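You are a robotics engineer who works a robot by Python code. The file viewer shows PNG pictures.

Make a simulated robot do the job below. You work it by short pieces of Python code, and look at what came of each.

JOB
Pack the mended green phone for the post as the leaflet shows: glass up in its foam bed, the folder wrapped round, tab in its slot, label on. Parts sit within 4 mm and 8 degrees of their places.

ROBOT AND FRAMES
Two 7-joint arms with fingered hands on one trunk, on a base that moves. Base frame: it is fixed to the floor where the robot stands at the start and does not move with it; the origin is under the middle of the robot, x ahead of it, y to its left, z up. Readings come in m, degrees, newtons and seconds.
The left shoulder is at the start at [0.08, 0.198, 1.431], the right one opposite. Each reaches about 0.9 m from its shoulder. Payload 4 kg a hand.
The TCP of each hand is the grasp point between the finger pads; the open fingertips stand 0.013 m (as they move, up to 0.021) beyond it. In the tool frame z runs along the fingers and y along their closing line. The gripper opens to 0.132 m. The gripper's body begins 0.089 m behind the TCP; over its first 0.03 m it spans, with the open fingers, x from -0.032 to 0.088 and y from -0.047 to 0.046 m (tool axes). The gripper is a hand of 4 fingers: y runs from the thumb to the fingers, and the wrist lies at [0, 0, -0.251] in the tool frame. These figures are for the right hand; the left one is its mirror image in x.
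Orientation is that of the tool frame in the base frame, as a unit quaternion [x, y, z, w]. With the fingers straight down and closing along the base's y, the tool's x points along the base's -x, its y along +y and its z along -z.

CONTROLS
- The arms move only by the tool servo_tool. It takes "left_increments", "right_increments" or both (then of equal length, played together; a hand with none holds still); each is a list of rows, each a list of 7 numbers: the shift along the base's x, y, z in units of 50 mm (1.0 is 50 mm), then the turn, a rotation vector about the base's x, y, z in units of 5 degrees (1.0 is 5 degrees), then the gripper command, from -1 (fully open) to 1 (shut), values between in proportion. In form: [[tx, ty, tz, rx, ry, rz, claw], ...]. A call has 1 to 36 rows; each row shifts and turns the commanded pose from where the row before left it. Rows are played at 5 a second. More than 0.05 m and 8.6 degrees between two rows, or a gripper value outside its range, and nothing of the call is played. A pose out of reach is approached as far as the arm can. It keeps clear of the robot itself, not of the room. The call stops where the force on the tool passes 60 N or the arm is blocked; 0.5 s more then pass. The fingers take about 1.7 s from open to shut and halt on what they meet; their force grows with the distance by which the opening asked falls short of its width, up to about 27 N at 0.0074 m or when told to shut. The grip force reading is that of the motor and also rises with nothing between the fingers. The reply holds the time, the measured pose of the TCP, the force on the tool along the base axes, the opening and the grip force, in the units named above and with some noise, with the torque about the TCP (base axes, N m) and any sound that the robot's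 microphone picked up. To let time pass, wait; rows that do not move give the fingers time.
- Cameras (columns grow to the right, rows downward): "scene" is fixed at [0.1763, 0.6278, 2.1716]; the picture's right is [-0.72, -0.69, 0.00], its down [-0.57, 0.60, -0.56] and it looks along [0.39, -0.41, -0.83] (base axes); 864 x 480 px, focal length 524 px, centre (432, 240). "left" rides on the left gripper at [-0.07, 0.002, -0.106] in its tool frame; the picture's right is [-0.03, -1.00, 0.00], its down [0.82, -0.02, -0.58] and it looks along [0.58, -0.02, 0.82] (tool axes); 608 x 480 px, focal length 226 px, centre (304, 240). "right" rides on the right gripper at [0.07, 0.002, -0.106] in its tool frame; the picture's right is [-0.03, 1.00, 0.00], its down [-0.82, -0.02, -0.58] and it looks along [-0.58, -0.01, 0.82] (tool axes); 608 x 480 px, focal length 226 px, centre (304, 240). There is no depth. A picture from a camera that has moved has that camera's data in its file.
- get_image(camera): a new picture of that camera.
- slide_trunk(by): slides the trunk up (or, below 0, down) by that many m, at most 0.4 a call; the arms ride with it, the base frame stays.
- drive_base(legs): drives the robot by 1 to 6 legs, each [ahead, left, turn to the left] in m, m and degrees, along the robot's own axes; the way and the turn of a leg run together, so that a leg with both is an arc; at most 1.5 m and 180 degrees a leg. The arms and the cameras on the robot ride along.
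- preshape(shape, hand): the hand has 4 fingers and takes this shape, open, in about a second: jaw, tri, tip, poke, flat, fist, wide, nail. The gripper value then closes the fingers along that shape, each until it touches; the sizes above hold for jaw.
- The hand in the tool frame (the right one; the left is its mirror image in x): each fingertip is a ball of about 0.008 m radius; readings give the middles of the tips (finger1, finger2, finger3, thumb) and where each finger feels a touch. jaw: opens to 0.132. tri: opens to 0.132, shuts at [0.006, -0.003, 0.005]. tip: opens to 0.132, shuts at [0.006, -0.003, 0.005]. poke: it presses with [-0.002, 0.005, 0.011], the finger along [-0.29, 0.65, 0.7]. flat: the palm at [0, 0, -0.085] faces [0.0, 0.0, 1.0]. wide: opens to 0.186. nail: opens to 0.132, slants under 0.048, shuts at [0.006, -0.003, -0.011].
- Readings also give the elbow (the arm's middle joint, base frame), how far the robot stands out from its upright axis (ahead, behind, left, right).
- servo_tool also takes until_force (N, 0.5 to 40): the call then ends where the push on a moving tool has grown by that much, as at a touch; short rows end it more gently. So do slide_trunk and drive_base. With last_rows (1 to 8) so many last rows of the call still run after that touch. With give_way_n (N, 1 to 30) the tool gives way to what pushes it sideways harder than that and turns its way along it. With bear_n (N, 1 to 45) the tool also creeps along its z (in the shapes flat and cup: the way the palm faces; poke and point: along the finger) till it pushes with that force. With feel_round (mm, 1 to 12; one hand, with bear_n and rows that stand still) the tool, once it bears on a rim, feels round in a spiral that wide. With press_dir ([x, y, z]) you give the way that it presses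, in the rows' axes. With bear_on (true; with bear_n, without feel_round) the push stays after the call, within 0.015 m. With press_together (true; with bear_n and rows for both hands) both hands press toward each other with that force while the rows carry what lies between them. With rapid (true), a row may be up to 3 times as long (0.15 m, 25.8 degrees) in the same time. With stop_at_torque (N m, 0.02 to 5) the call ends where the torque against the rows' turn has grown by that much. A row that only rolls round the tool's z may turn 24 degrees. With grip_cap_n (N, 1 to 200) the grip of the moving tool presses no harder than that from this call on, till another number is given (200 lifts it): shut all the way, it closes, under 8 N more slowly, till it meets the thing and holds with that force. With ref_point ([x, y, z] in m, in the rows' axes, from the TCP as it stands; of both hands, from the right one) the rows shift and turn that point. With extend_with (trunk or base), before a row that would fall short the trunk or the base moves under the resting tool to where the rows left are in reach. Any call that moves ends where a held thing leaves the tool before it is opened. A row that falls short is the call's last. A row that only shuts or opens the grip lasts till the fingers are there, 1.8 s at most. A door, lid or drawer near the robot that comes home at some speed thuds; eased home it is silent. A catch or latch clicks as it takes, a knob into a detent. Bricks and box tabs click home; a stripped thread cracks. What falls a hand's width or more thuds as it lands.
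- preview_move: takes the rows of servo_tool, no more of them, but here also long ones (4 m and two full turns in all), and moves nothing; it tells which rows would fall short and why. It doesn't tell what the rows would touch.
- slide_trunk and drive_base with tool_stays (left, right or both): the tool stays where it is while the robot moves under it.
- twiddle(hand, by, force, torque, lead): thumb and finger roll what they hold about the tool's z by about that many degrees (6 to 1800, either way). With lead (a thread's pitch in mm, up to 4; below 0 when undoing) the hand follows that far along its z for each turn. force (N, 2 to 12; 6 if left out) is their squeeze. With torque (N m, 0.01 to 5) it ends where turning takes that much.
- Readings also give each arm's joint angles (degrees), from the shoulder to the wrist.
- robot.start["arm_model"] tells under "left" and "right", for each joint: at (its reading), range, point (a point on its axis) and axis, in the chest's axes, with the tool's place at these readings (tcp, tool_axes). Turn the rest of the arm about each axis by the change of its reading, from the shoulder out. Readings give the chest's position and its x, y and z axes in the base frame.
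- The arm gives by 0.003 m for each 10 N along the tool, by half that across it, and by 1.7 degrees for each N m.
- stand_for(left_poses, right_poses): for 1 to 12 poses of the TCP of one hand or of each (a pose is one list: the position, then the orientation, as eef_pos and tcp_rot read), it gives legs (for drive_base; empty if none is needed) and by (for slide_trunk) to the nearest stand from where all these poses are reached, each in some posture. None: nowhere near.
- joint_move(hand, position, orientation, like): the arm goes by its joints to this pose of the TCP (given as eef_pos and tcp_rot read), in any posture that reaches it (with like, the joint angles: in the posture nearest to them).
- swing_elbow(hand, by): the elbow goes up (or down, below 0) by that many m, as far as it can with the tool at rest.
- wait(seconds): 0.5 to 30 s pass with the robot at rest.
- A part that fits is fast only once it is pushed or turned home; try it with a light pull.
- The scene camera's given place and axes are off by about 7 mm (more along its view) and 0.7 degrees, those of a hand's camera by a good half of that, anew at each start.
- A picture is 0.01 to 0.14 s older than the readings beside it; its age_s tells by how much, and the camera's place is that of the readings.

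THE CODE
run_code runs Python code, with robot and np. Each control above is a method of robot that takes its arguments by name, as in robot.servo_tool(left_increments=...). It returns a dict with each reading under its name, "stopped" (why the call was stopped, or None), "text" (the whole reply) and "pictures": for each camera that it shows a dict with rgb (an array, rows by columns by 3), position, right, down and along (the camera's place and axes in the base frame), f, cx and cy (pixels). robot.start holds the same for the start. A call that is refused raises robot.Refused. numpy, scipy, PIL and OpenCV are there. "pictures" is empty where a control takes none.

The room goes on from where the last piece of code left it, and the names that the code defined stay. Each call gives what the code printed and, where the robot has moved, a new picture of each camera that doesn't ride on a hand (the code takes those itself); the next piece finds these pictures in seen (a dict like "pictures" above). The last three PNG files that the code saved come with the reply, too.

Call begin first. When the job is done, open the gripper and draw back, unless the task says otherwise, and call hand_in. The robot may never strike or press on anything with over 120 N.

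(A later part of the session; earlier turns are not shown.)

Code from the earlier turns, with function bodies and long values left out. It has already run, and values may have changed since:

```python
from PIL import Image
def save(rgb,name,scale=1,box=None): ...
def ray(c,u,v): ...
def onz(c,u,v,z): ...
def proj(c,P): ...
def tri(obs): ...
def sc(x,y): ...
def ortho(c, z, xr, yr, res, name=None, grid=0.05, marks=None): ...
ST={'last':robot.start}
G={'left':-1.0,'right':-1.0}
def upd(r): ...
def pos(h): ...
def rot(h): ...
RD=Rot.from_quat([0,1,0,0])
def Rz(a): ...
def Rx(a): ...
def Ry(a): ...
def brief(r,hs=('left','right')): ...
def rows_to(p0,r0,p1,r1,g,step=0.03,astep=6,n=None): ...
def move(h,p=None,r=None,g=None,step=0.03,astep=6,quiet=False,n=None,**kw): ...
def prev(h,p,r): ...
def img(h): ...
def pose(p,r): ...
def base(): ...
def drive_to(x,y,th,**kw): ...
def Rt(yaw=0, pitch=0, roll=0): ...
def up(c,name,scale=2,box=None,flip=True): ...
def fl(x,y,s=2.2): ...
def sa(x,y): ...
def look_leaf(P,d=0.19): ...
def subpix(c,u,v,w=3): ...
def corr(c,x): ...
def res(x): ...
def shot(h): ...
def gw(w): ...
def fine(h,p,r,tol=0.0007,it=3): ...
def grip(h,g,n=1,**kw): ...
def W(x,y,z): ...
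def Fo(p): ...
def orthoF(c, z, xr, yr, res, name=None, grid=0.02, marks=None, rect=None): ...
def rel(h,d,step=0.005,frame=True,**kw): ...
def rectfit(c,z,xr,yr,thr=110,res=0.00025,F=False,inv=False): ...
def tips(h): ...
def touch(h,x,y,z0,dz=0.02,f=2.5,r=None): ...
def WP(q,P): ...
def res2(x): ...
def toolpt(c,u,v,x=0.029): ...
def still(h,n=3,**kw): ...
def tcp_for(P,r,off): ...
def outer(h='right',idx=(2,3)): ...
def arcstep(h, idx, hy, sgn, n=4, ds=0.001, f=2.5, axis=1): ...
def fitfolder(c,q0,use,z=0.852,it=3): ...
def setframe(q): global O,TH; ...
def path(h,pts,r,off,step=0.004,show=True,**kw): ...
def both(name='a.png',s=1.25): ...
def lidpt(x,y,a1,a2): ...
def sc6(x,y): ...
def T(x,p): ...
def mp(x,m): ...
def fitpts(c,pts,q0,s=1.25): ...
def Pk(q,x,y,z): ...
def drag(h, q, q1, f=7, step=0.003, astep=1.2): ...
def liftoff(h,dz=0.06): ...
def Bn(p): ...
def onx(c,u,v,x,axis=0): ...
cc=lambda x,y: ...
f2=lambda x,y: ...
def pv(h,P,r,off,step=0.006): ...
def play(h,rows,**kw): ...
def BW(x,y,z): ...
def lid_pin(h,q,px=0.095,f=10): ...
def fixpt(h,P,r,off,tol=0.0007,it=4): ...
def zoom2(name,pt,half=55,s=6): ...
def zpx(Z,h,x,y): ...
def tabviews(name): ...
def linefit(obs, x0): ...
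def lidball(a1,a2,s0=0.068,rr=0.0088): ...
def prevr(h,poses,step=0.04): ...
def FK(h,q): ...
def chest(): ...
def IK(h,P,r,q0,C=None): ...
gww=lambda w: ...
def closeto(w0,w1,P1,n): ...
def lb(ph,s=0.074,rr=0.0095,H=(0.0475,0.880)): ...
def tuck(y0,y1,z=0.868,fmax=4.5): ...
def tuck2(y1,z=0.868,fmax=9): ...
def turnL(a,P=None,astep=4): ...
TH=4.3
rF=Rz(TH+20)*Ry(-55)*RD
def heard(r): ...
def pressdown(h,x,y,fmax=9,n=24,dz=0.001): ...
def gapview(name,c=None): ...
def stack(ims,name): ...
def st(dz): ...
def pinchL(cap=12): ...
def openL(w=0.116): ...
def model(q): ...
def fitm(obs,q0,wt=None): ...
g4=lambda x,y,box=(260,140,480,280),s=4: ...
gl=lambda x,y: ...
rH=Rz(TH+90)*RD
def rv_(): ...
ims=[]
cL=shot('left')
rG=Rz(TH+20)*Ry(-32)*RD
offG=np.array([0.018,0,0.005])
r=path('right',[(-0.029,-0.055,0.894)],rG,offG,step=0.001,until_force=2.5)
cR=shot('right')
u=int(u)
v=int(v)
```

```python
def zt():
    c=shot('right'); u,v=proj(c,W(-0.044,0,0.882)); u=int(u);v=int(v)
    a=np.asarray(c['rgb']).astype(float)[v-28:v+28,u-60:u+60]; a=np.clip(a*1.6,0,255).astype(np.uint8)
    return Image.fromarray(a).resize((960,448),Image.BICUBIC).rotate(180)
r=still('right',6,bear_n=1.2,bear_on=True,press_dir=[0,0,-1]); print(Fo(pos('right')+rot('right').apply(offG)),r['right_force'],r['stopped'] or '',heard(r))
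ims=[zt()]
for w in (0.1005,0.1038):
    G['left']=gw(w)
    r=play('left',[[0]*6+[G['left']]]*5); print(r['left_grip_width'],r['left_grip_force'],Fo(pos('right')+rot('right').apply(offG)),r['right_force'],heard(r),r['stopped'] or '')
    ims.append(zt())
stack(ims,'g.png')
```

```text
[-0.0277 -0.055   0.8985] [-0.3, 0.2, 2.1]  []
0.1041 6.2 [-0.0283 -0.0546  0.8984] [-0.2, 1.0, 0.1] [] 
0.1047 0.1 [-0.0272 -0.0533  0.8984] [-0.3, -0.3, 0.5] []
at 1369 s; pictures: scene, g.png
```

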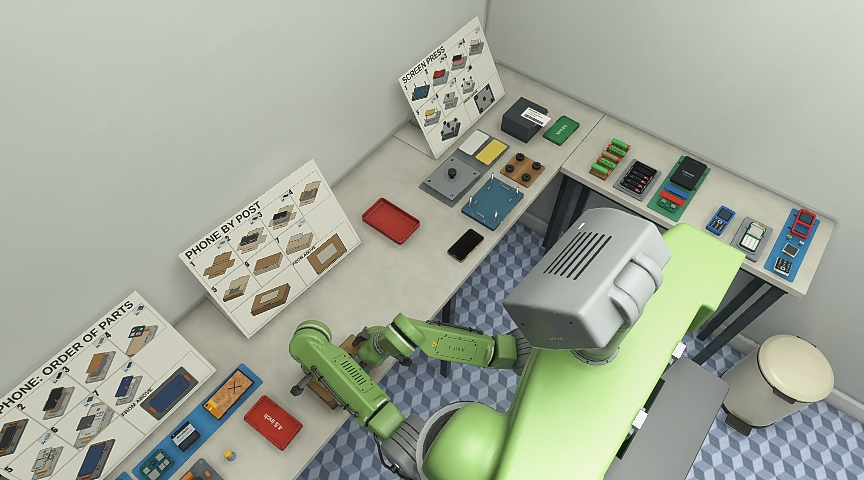

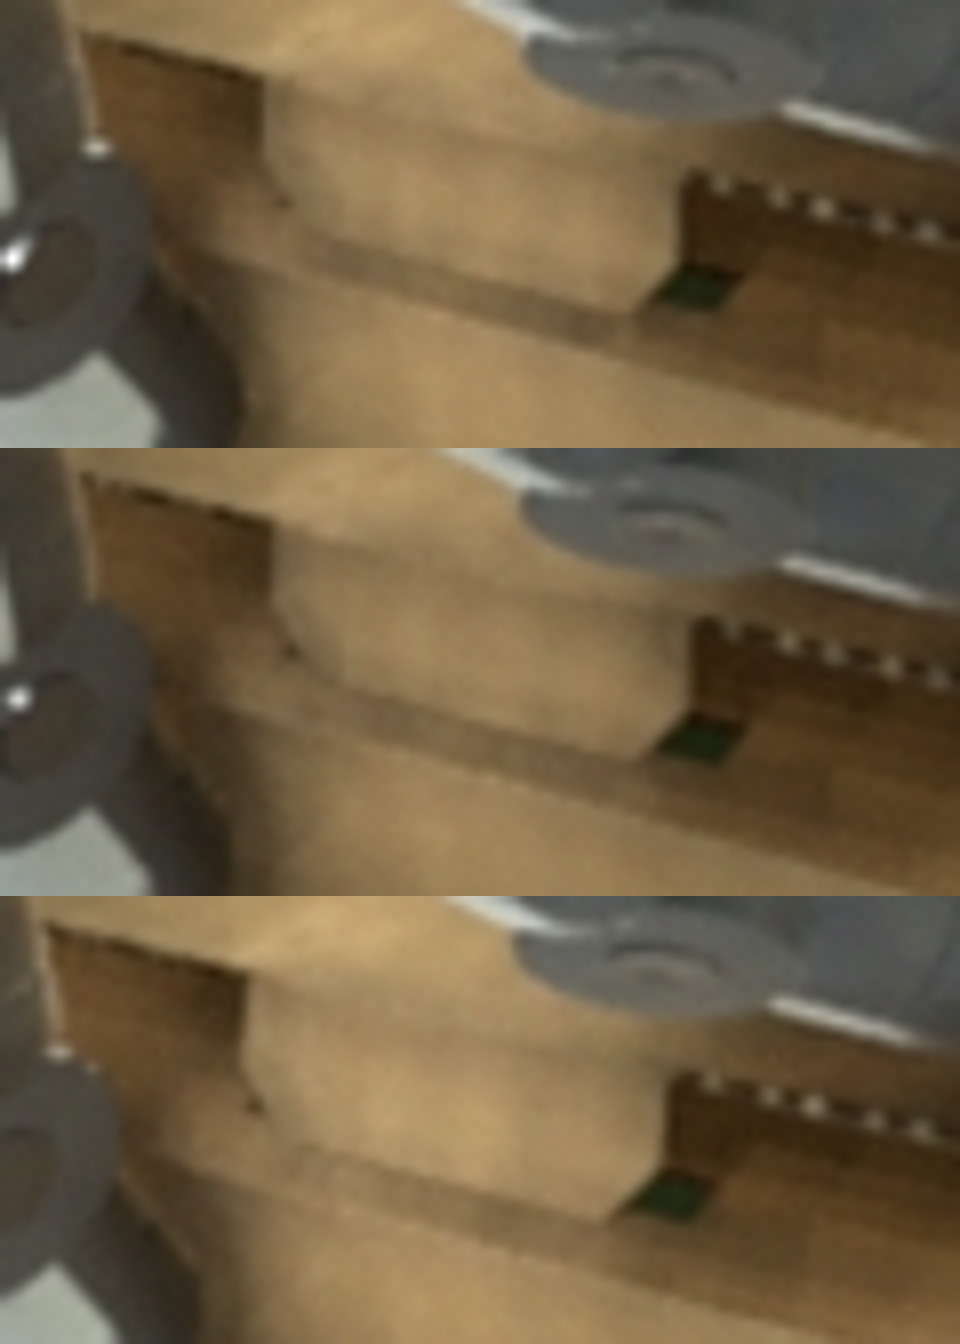

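```python
rel('right',[0,0,0.005],step=0.001); still('right',2)
ims=[zt()]; print(Fo(pos('right')+rot('right').apply(offG)),ST['last'].get('right_touch'),ST['last']['left_grip_width'],ST['last'].get('left_touch'))
stack(ims,'g.png'); both('now.png')
```

```text
right Fo [-0.0154 -0.0502  0.916 ] F [-0.8, -0.3, -0.5] 
[-0.0274 -0.0543  0.9021] None 0.1036 [[-0.0174, 0.0499, 0.0068], [0.0187, 0.0497, 0.0071], [0.0181, -0.051, 0.0074], [-0.0184, -0.0515, 0.0075]]
at 1371 s; pictures: scene, g.png, now.png
```

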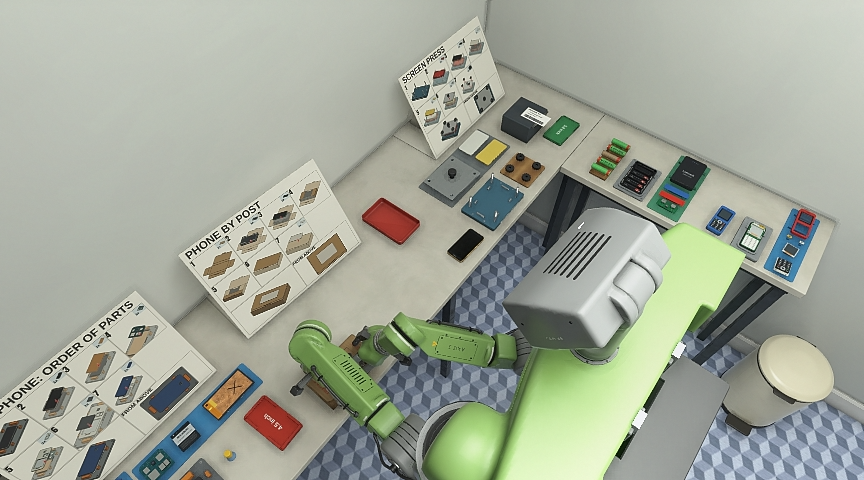

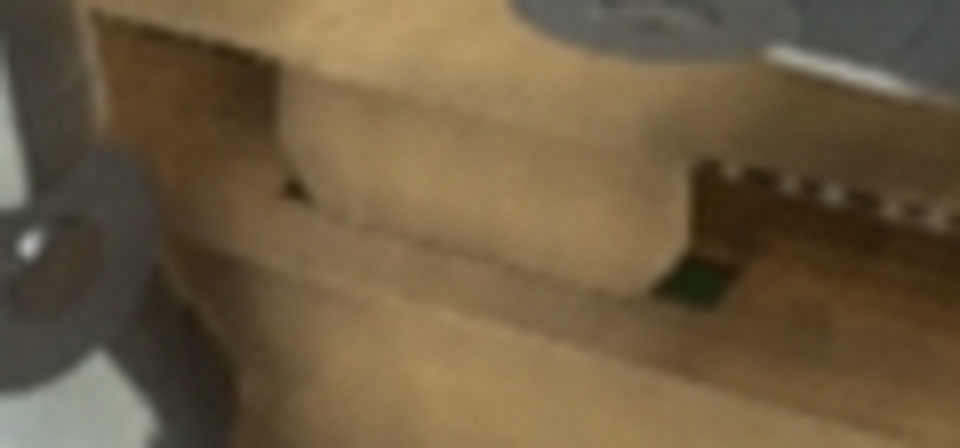

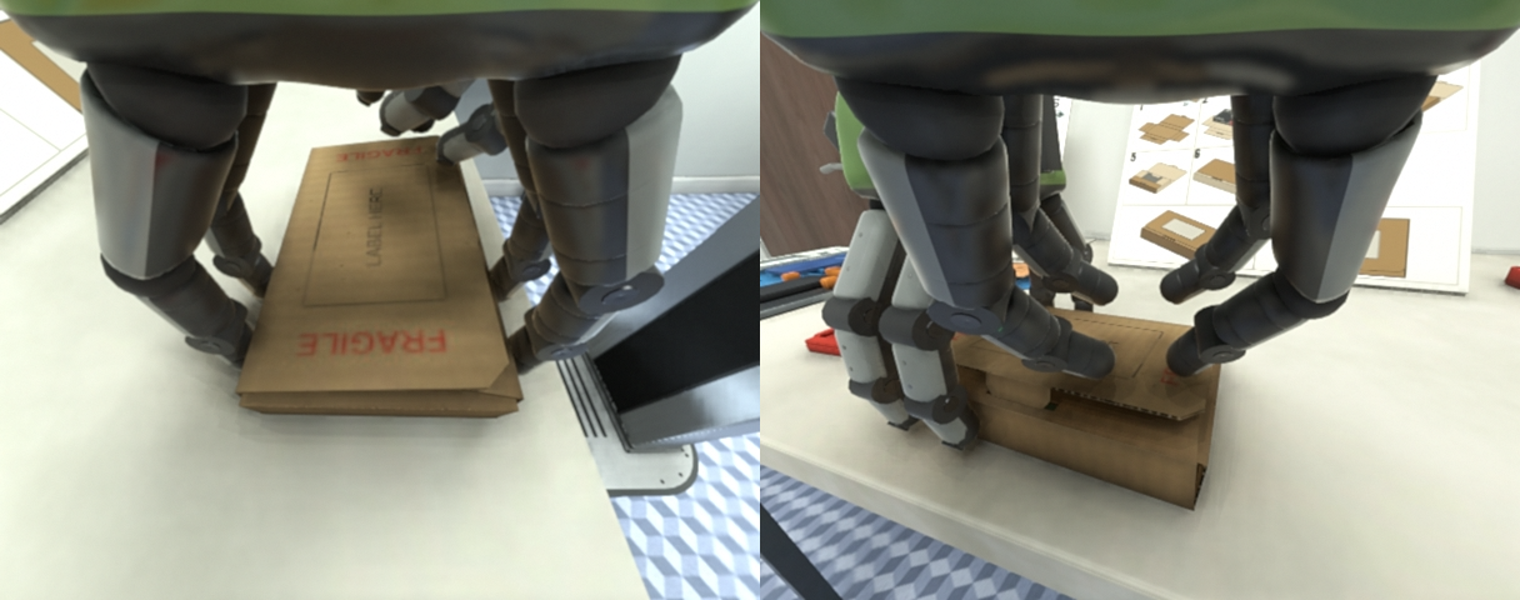

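```python
r=path('right',[(-0.028,-0.055,0.894)],rG,offG,step=0.0008,until_force=2.0)
print(r.get('right_touch'))
stack([zt()],'g.png')
```

```text
right pt [-0.0289 -0.055   0.9007] F [-0.4  0.5  0.6] [] stopped in row 8 (right hand): the force on the tool changed by as much as was asked; the commanded pose now lies on the row's line, as far along as the tool got
  > stops so far: 2
  > stopped in row 8 (right hand): the force on the tool changed by as much as was asked; the commanded pose now lies on the row's line, as far along as the tool got
None
at 1373 s; pictures: scene, g.png
```

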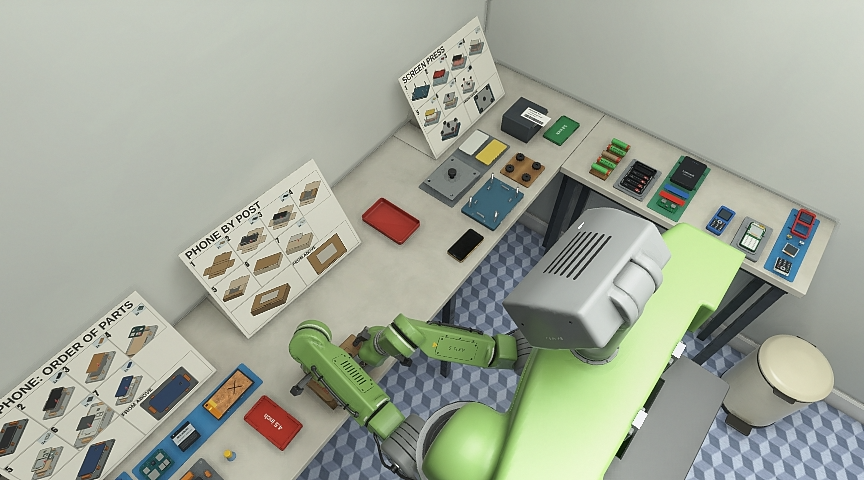

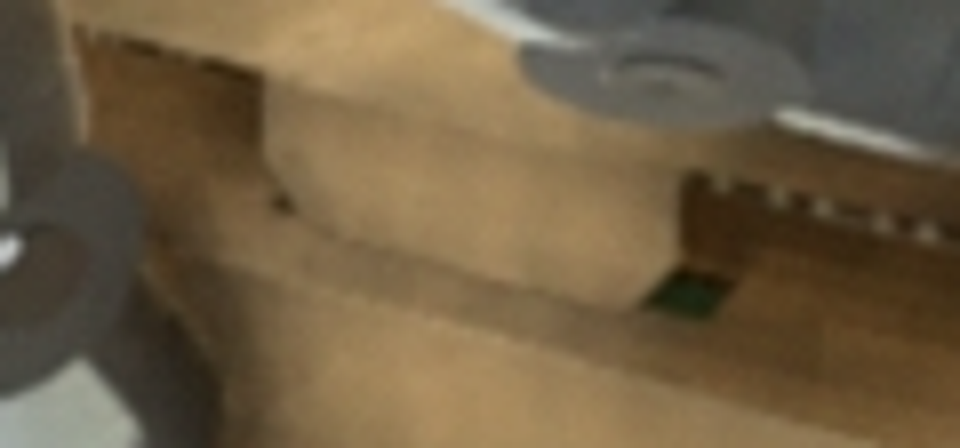

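```python
rel('right',[0,0,0.009],step=0.002)
G['left']=gw(0.107)
r=play('left',[[0]*6+[G['left']]]*5); print(r['left_grip_width'],r['left_grip_force'],r.get('left_touch'))
ims=[zt()]
r=path('right',[(-0.028,-0.055,0.8975)],rG,offG,step=0.001,until_force=2.0)
print(r.get('right_touch')); ims.append(zt())
stack(ims,'g.png')
```

```text
right Fo [-0.0137 -0.0503  0.9234] F [0.0, -0.8, 0.0] 
0.1076 0.0 [[-0.0181, 0.051, 0.0055], [0.0179, 0.0508, 0.0064], None, [-0.0179, -0.0517, -0.0004]]
right pt [-0.0296 -0.0553  0.9009] F [ 0.8 -0.   0.6] [] stopped in row 13 (right hand): the force on the tool changed by as much as was asked; the commanded pose now lies on the row's line, as far along as the tool got
  > stops so far: 2
  > stopped in row 13 (right hand): the force on the tool changed by as much as was asked; the commanded pose now lies on the row's line, as far along as the tool got
None
at 1380 s; pictures: scene, g.png
```

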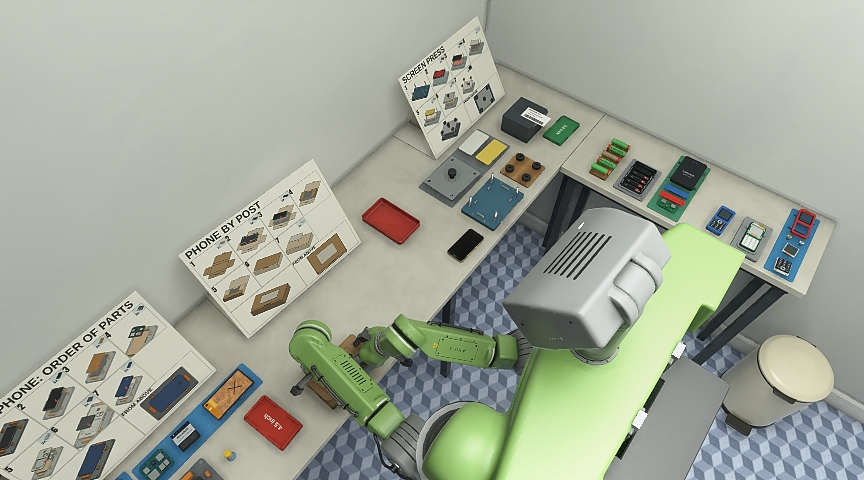

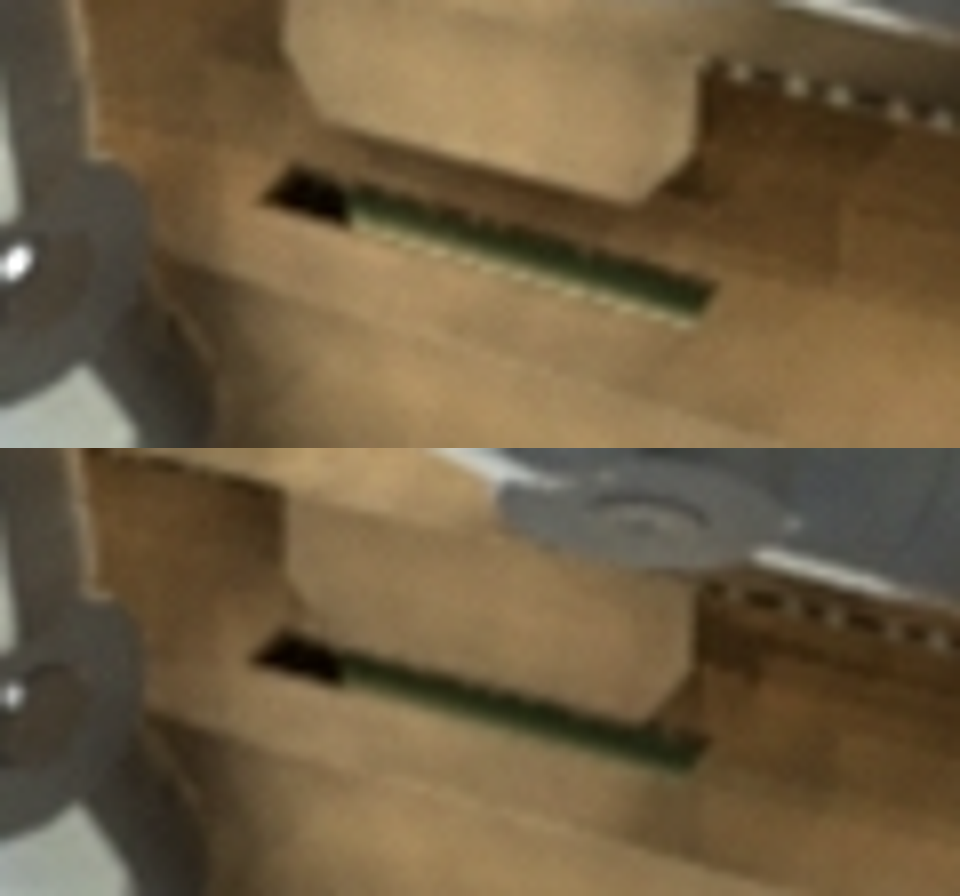

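```python
rel('right',[0,0,0.008],step=0.002)
G['left']=gw(0.1053)
r=play('left',[[0]*6+[G['left']]]*6); print(r['left_grip_width'],r['left_grip_force'],r.get('left_touch'))
ims=[zt()]
r=path('right',[(-0.028,-0.055,0.895)],rG,offG,step=0.001,until_force=2.0)
print(r.get('right_touch')); ims.append(zt())
stack(ims,'g.png')
```

```text
right Fo [-0.0179 -0.0506  0.9221] F [0.3, -0.3, 0.1] 
0.1052 5.1 [[-0.0182, 0.0505, 0.007], [0.0176, 0.0505, 0.0068], [0.0182, -0.0503, 0.0074], [-0.0172, -0.0499, 0.0061]]
right pt [-0.0287 -0.0557  0.8959] F [-0.2  0.6  1.4] [True, False, False, False] stopped in row 13 (left hand): the held thing left the tool; the commanded pose is now the measured one
  > heard: click
  > stops so far: 2
  > stopped in row 13 (left hand): the held thing left the tool; the commanded pose is now the measured one
[[0.0239, 0.0164, 0.0144], None, None, None]
at 1386 s; pictures: scene, g.png
```

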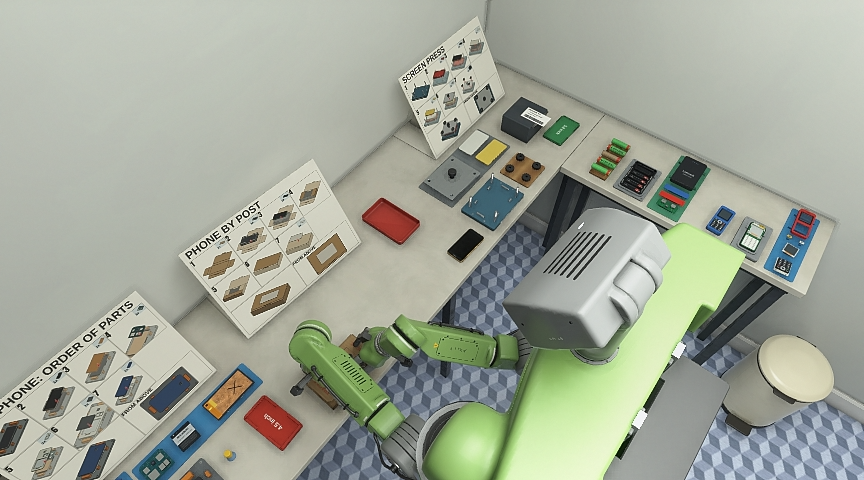

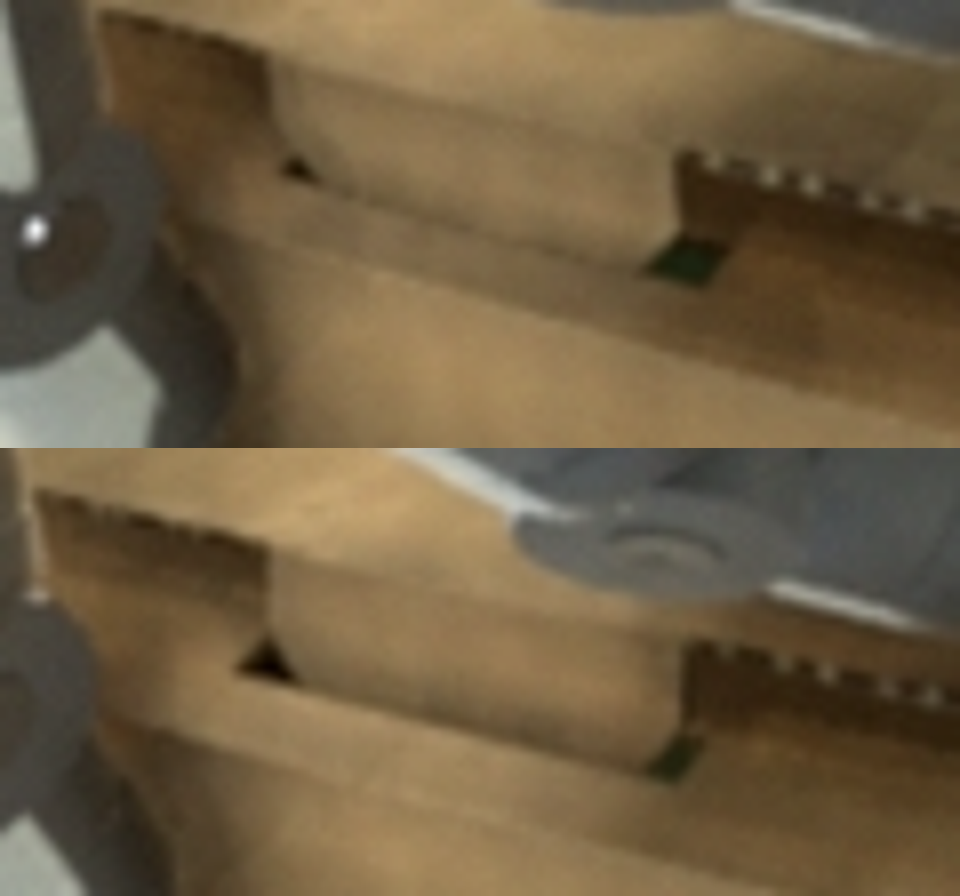

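```python
print(ST['last']['left_grip_width'],ST['last']['left_grip_force'],ST['last'].get('left_touch'))
G['left']=gw(0.101)
r=play('left',[[0]*6+[G['left']]]*5,grip_cap_n=6); print(r['left_grip_width'],r['left_grip_force'],heard(r),r['stopped'] or '')
ims=[zt()]
r=path('right',[(-0.028,-0.055,0.886)],rG,offG,step=0.001,until_force=5)
print(r.get('right_touch')); ims.append(zt())
stack(ims,'g.png'); both('now.png')
```

```text
0.1063 0.0 None
0.1014 3.1 ['heard: click, click'] 
right pt [-0.0285 -0.0559  0.8915] F [0.2 0.2 0.1] [] stopped in row 9 (right hand): the force on the tool changed by as much as was asked; the commanded pose now lies on the row's line, as far along as the tool got
  > heard: click, click
  > stops so far: 2
  > stopped in row 9 (right hand): the force on the tool changed by as much as was asked; the commanded pose now lies on the row's line, as far along as the tool got
None
at 1390 s; pictures: scene, g.png, now.png
```

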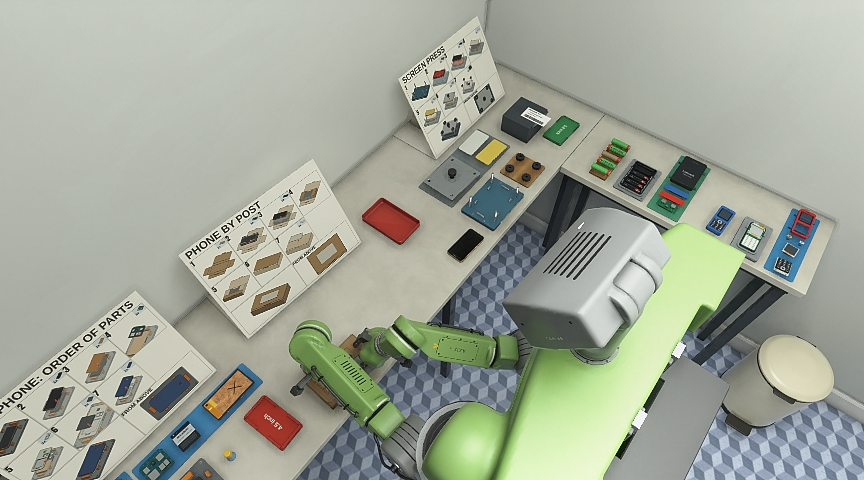

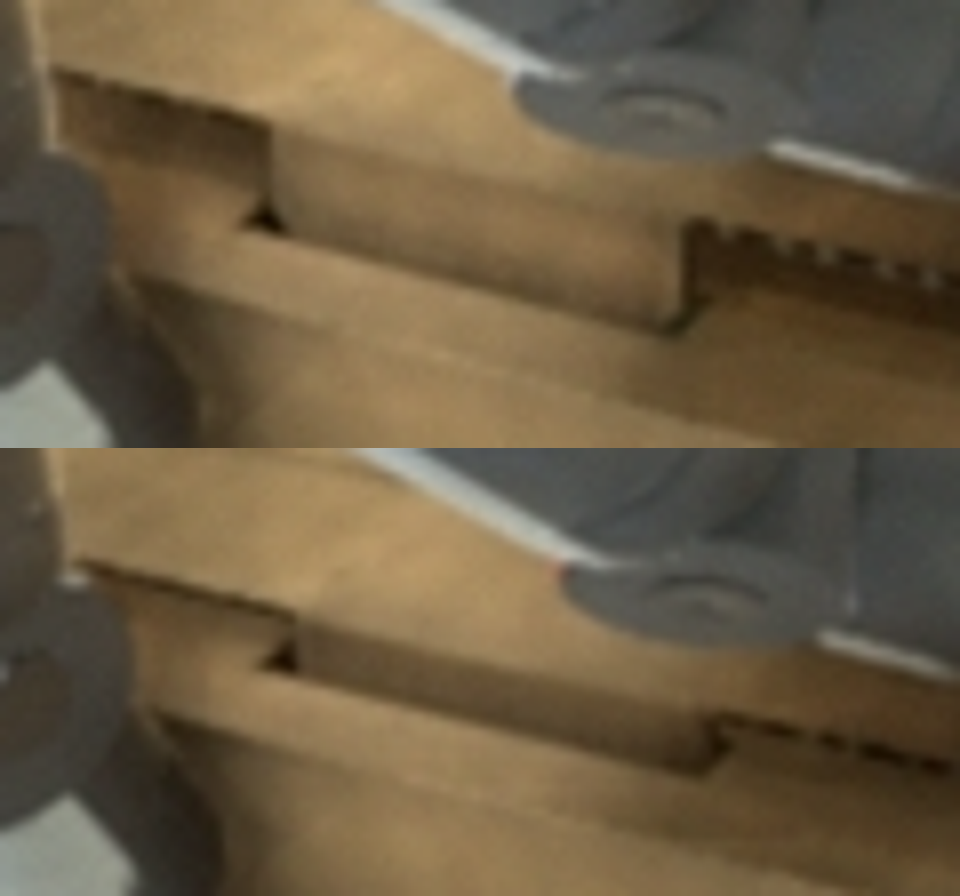

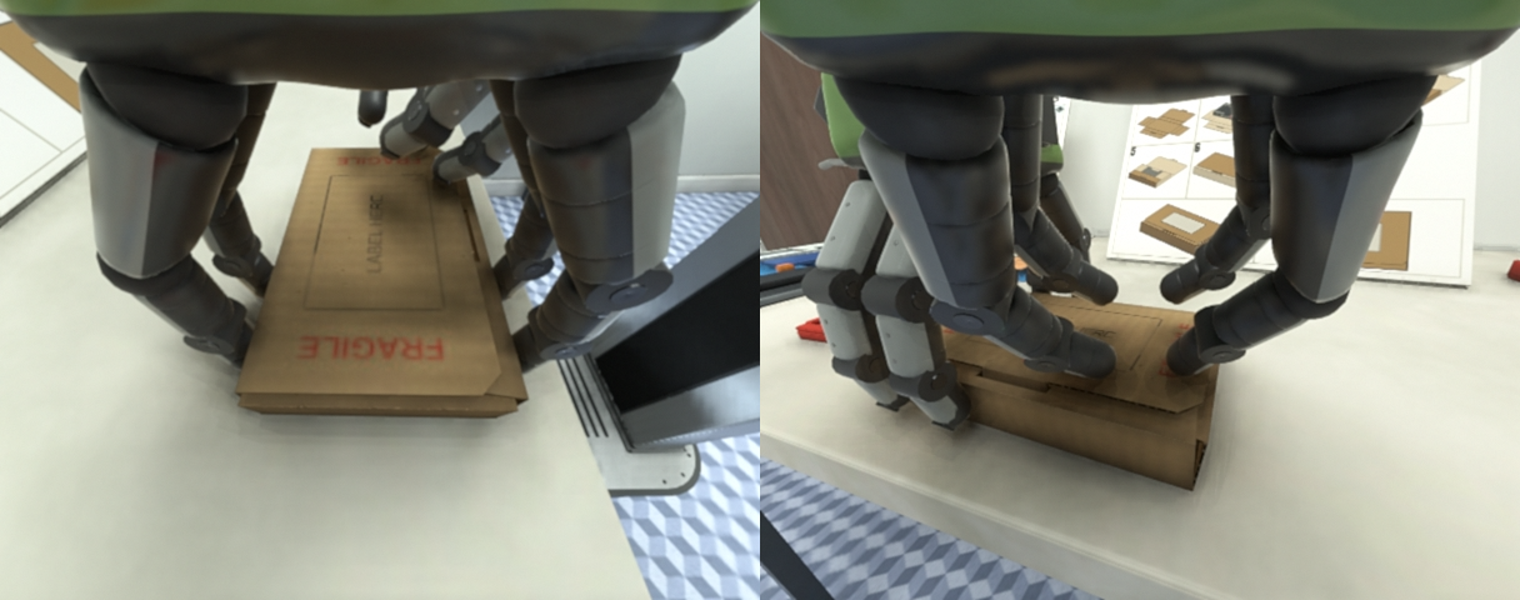

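```python
r=still('right',8,bear_n=9,bear_on=True,press_dir=[0,0,-1]); print(Fo(pos('right')+rot('right').apply(offG)),r['right_force'],heard(r))
ims=[zt()]
G['left']=-1
r=play('left',[[0]*6+[gw(w)] for w in (0.106,0.112,0.12,0.132,0.132,0.132)]); print(r['left_grip_width'],heard(r),r['stopped'] or '')
ims.append(zt())
r=rel('right',[0,0,0.006],step=0.001); r=rel('right',[0,0,0.012],step=0.002)
ims.append(zt()); stack(ims,'z1.png')
path('right',[(-0.075,-0.07,0.925)],rG,offG,step=0.012)
move('right',W(-0.125,-0.05,0.905),rF,g=-1,step=0.015,quiet=True); still('right',4)
stack([gapview(None)],'g.png')
```

```text
[-0.0277 -0.0544  0.89  ] [-0.8, -0.5, 9.1] []
0.1317 [] 
right Fo [-0.0171 -0.0502  0.9056] F [0.5, 0.8, 0.9] 
right Fo [-0.0156 -0.0508  0.9174] F [0.1, 0.3, -0.4] 
right pt [-0.0778 -0.0706  0.9243] F [ 0.1 -0.2  0. ] [] 
  > stops so far: 2
at 1402 s; pictures: scene, z1.png, g.png
```

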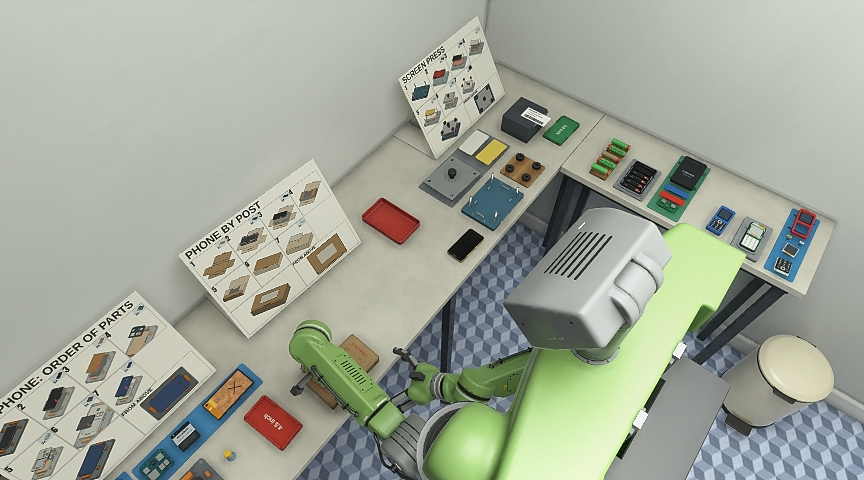

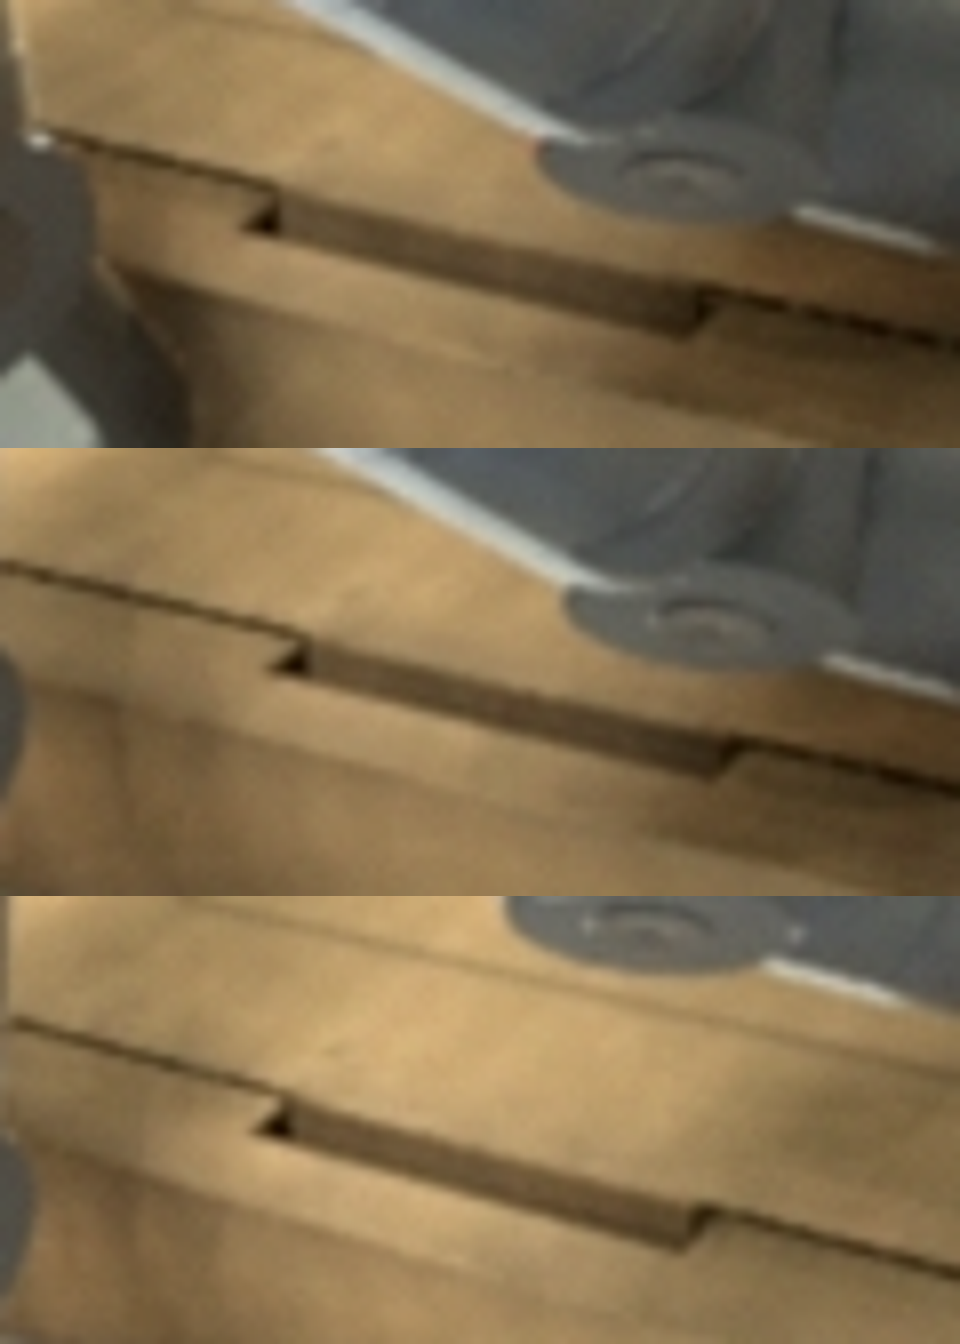

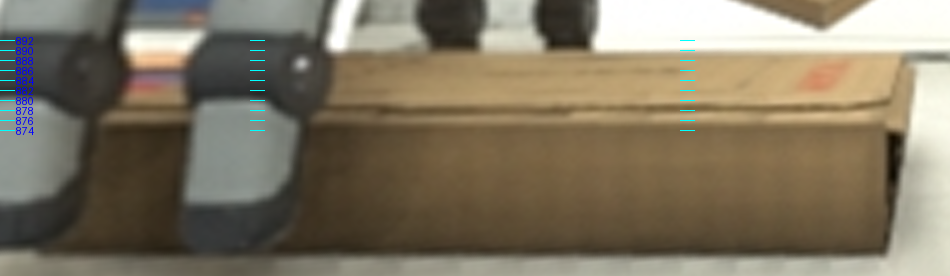

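```python
move('left',W(0.001,0.045,0.94),rH,step=0.008,quiet=True)
r=upd(robot.wait(seconds=30)); print(heard(r))
ims=[gapview(None)]
move('left',W(0.0,-0.07,0.975),rH,step=0.015,quiet=True)
cL=shot('left'); orthoF(cL,0.8795,(-0.07,0.07),(-0.11,0.11),0.00022,'o.png',0.02)
stack(ims,'g.png'); up(cL,'l.png',2)
```

```text
[]
at 1436 s; pictures: scene, o.png, g.png, l.png
```

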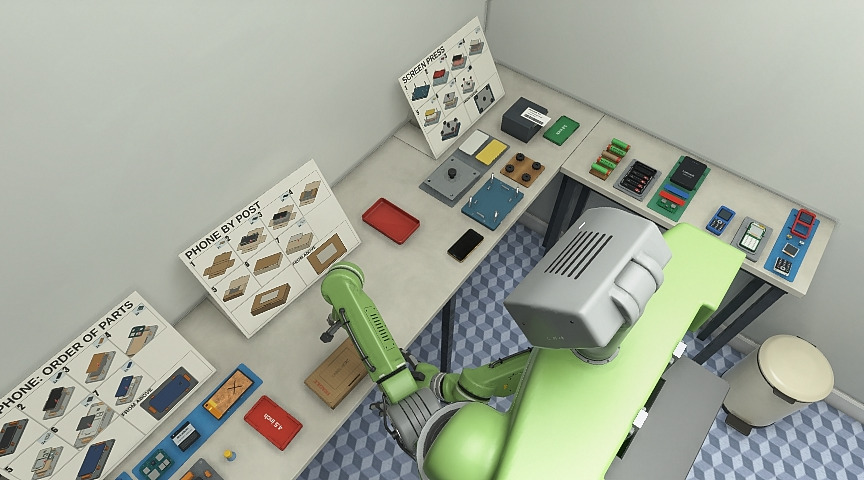

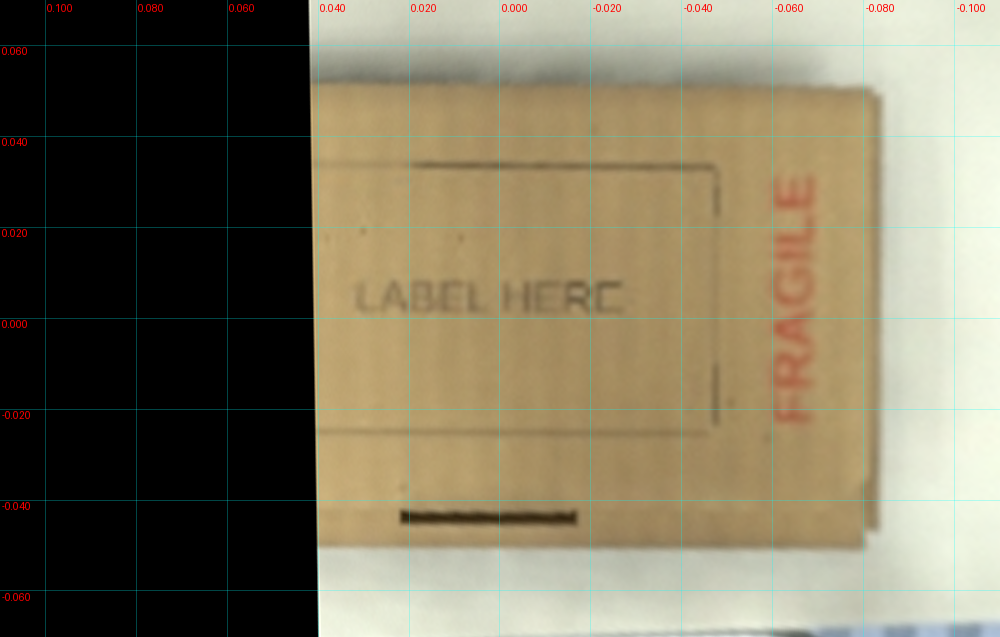

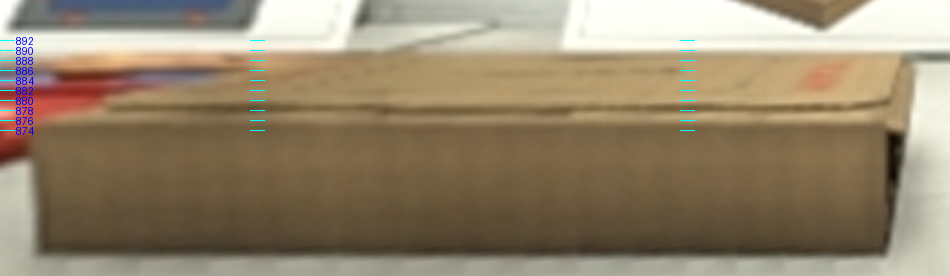

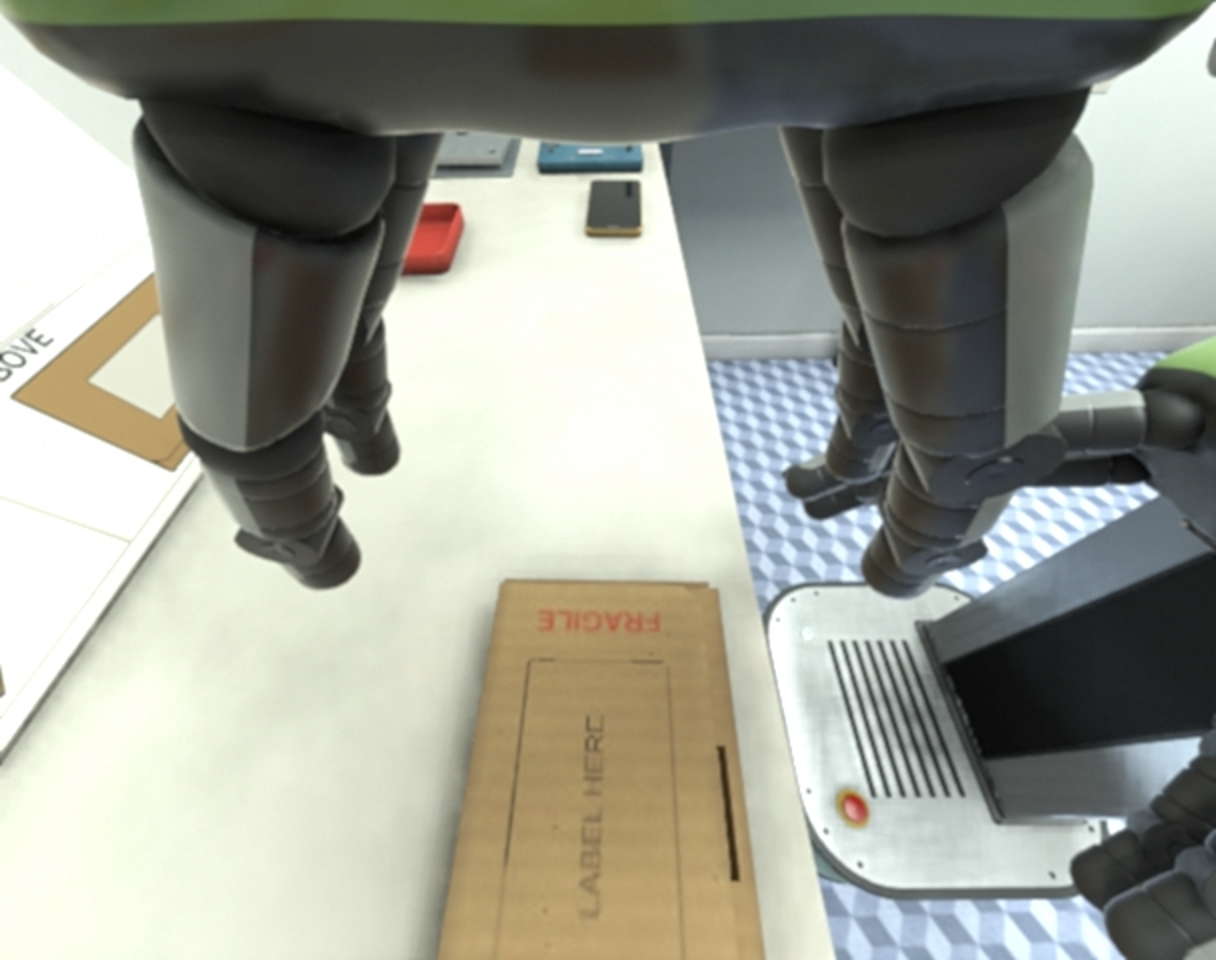

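```python
setframe([0.0005,0.0023,-0.2])
rH=Rz(TH+90)*RD
def pinTop(h,r,y,f=12):
    move(h,W(0.003,y,0.93),r,g=gw(0.055),step=0.015,quiet=True); still(h,2)
    fine(h,W(0.003,y,0.902),r,it=2)
    x=play(h,[[0,0,-0.001/0.05,0,0,0,G[h]]]*14,until_force=2.5)
    x=still(h,6,bear_n=f,bear_on=True); print(tips(h),x[h+'_force'],heard(x))
pinTop('left',rH,0.055)
rT=Rz(TH)*Rx(20)*RD
offT=np.array([0,-0.038,0.005])
grip('right',gw(0.06))
prevr('right',[(W(-0.09,-0.13,0.94),Rz(TH)*Ry(-20)*RD),(tcp_for(W(0,-0.115,0.92),rT,offT),rT),(tcp_for(W(0,-0.115,0.868),rT,offT),rT),(tcp_for(W(0,-0.088,0.868),rT,offT),rT)])
```

```text
frame [0.6744 0.4412 0.    ] 3.3499999999999996
left [0.6729 0.4963 0.9023] rpy [ 0.2 -0.3 93.1] F [-0.1, -0.1, 0.8] w 0.0548 gf 0.1
  > left joints allow a turn about the tool's z of: [130.0, -230.0]
  > stops so far: 2
[[-0.033   0.0734  0.8892]
 [-0.0339  0.0382  0.8884]
 [ 0.0372  0.0375  0.8888]
 [ 0.0391  0.0733  0.888 ]] [-0.5, -0.1, 12.0] []
right [0.5529 0.3803 0.9061] rpy [  0.1 -54.6  24.2] F [-1.0, 0.4, 0.0] w 0.06 gf 0.1
  > right joints allow a turn about the tool's z of: [50.0, -300.0]
  > stops so far: 2
13 every row is in reach
at 1448 s; pictures: scene
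```

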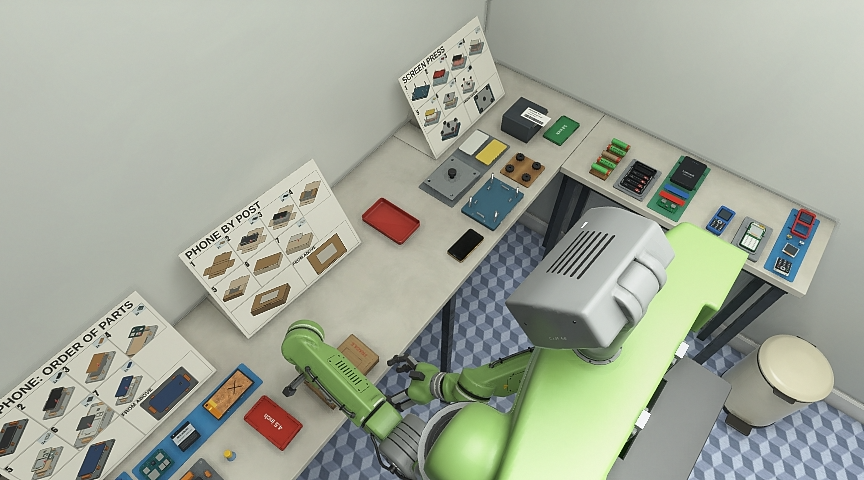

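```python
move('right',W(-0.09,-0.13,0.94),Rz(TH)*Ry(-20)*RD,step=0.015,quiet=True)
path('right',[(0,-0.115,0.92)],rT,offT,step=0.015)
r=path('right',[(0,-0.110,0.869)],rT,offT,step=0.005,until_force=3)
def tuck3(h,r,off,sg,y1,z=0.8685,fmax=5.5):
    fixpt(h,(0,sg*0.101,z),r,off,it=3); print(tips(h))
    for i in range(18):
        P=Fo(pos(h)+rot(h).apply(off))
        if abs(P[1])<=y1+0.0003: break
        d=Rz(TH).apply([0-P[0]*0.3,-sg*0.001,(z-P[2])*0.4])
        x=play(h,[list(d/0.05)+[0,0,0,G[h]]]+[[0]*6+[G[h]]]*2)
        F=Rz(-TH).apply(x[h+'_force']); P=Fo(pos(h)+rot(h).apply(off))
        print(P,F.round(1),[t is not None for t in (x.get(h+'_touch') or [])],heard(x))
        if F[1]*sg>fmax: break
tuck3('right',rT,offT,-1,0.0895)
both('now.png')
```

```text
right pt [-0.0003 -0.1154  0.9209] F [0.5 0.5 0.8] [] 
  > stops so far: 2
right pt [ 0.0008 -0.108   0.8714] F [-0.8  1.   0.5] [] 
  > stops so far: 2
right fix [ 0.001  -0.1008  0.8687] [0.4, 1.3, 0.1]
[[-0.0173 -0.0305  0.8929]
 [ 0.0187 -0.0286  0.8948]
 [ 0.0193 -0.1006  0.8673]
 [-0.0169 -0.1018  0.8687]]
[ 0.0004 -0.1005  0.8678] [ 0.3 -0.5  0. ] [] []
[-0.0003 -0.0989  0.8686] [ 0.6 -0.   0.3] [] []
[ 0.0006 -0.0971  0.8686] [ 0.4 -0.   0. ] [] []
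[ 0.     -0.0975  0.8684] [-0.3  0.6  0.1] [] []
[-0.0005 -0.0959  0.8687] [ 0.5 -0.5  0.8] [] []
[ 0.0006 -0.0951  0.8686] [-0.9  0.4  0.7] [] []
[-0.0009 -0.0947  0.8697] [0.3 0.3 0. ] [False, False, True, True] []
[-0.0001 -0.0943  0.8682] [-0.5 -2.2  0.1] [False, False, True, True] []
[ 0.0001 -0.094   0.8683] [-1.  -3.   0.6] [False, False, True, True] []
[ 0.0004 -0.0921  0.8695] [-1.8 -3.6  0.6] [False, False, True, True] []
[ 0.0004 -0.0921  0.8696] [-0.7 -5.8  0.4] [False, False, True, True] []
at 1468 s; pictures: scene, now.png
```

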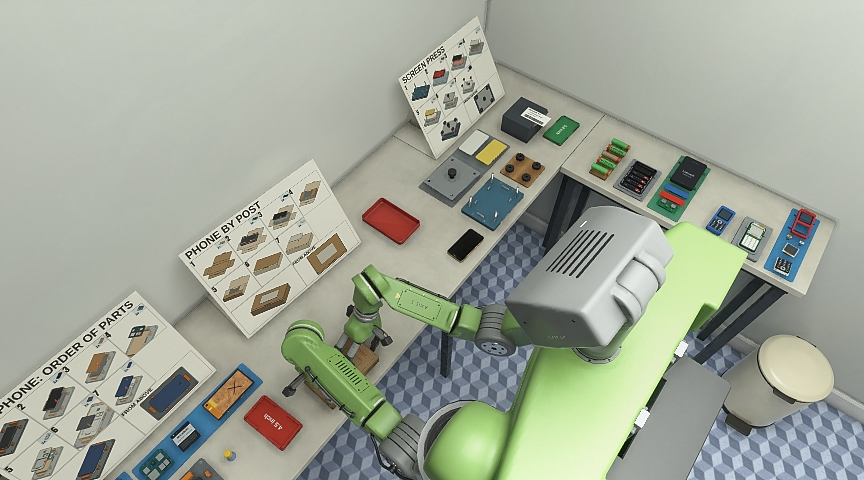

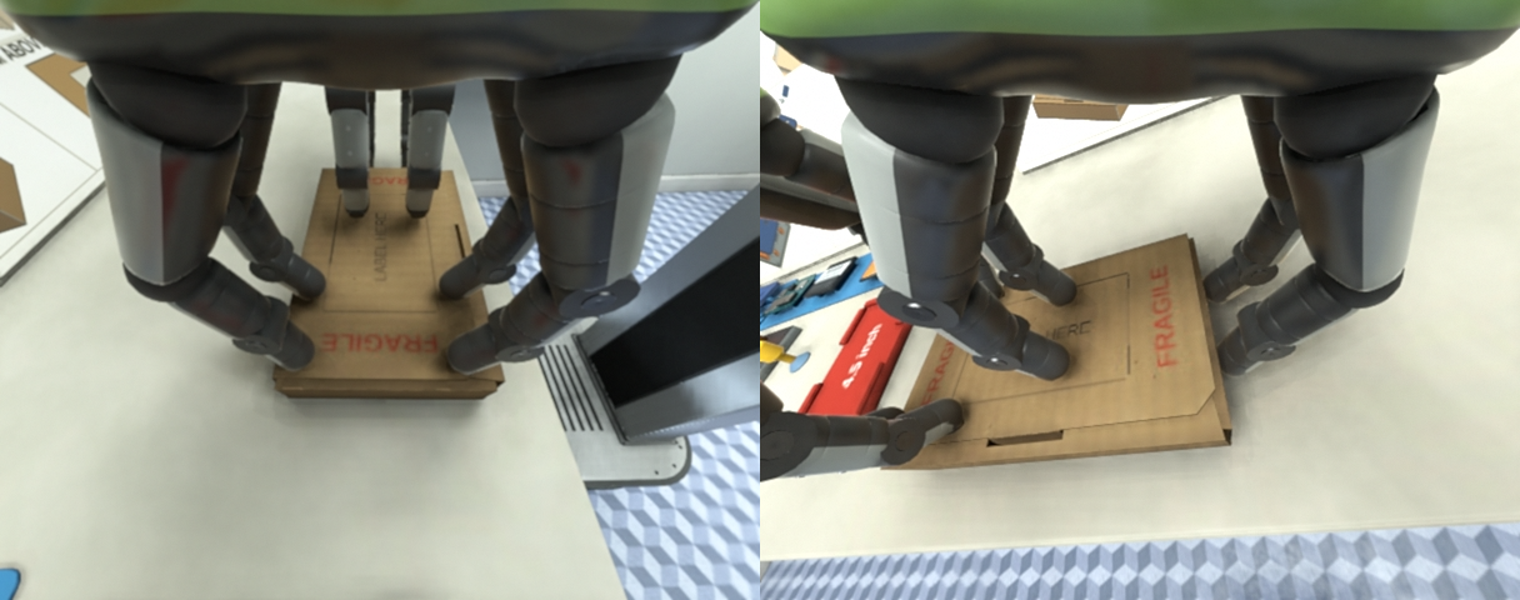

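```python
for i in range(4):
    P=Fo(pos('right')+rot('right').apply(offT))
    d=Rz(TH).apply([0-P[0]*0.3,0.001,(0.8685-P[2])*0.4])
    x=play('right',[list(d/0.05)+[0,0,0,G['right']]]+[[0]*6+[G['right']]]*2)
    F=Rz(-TH).apply(x['right_force']); P=Fo(pos('right')+rot('right').apply(offT))
    print(P,F.round(1),Fo(pos('left')),Rz(-TH).apply(x['left_force']).round(1),heard(x))
    if F[1]<-8 or P[1]>-0.0893: break
c1=shot('right')
path('right',[(0,-0.108,0.870)],rT,offT,step=0.002)
c2=shot('right')
a=orthoF(c1,0.8745,(-0.06,0.06),(-0.11,-0.04),0.0002,None,None); b=orthoF(c2,0.8745,(-0.06,0.06),(-0.11,-0.04),0.0002,None,None)
Image.fromarray(np.hstack([a,b])).save('o.png'); print(Fo(c1['position']),Fo(c2['position']))
```

```text
[-0.0003 -0.0913  0.8691] [-1.3 -7.7  0.7] [0.003  0.0557 0.8944] [-0.   3.4 11.4] []
[-0.0002 -0.0908  0.8689] [-1.1 -8.5  1.7] [0.0037 0.0543 0.8938] [ 0.9  4.2 12.6] []
right pt [ 0.0017 -0.1059  0.8699] F [-0.4  0.3  0.2] [] 
  > stops so far: 2
[-0.0645 -0.091   0.9853] [-0.0664 -0.1053  0.9866]
at 1472 s; pictures: scene, o.png
```

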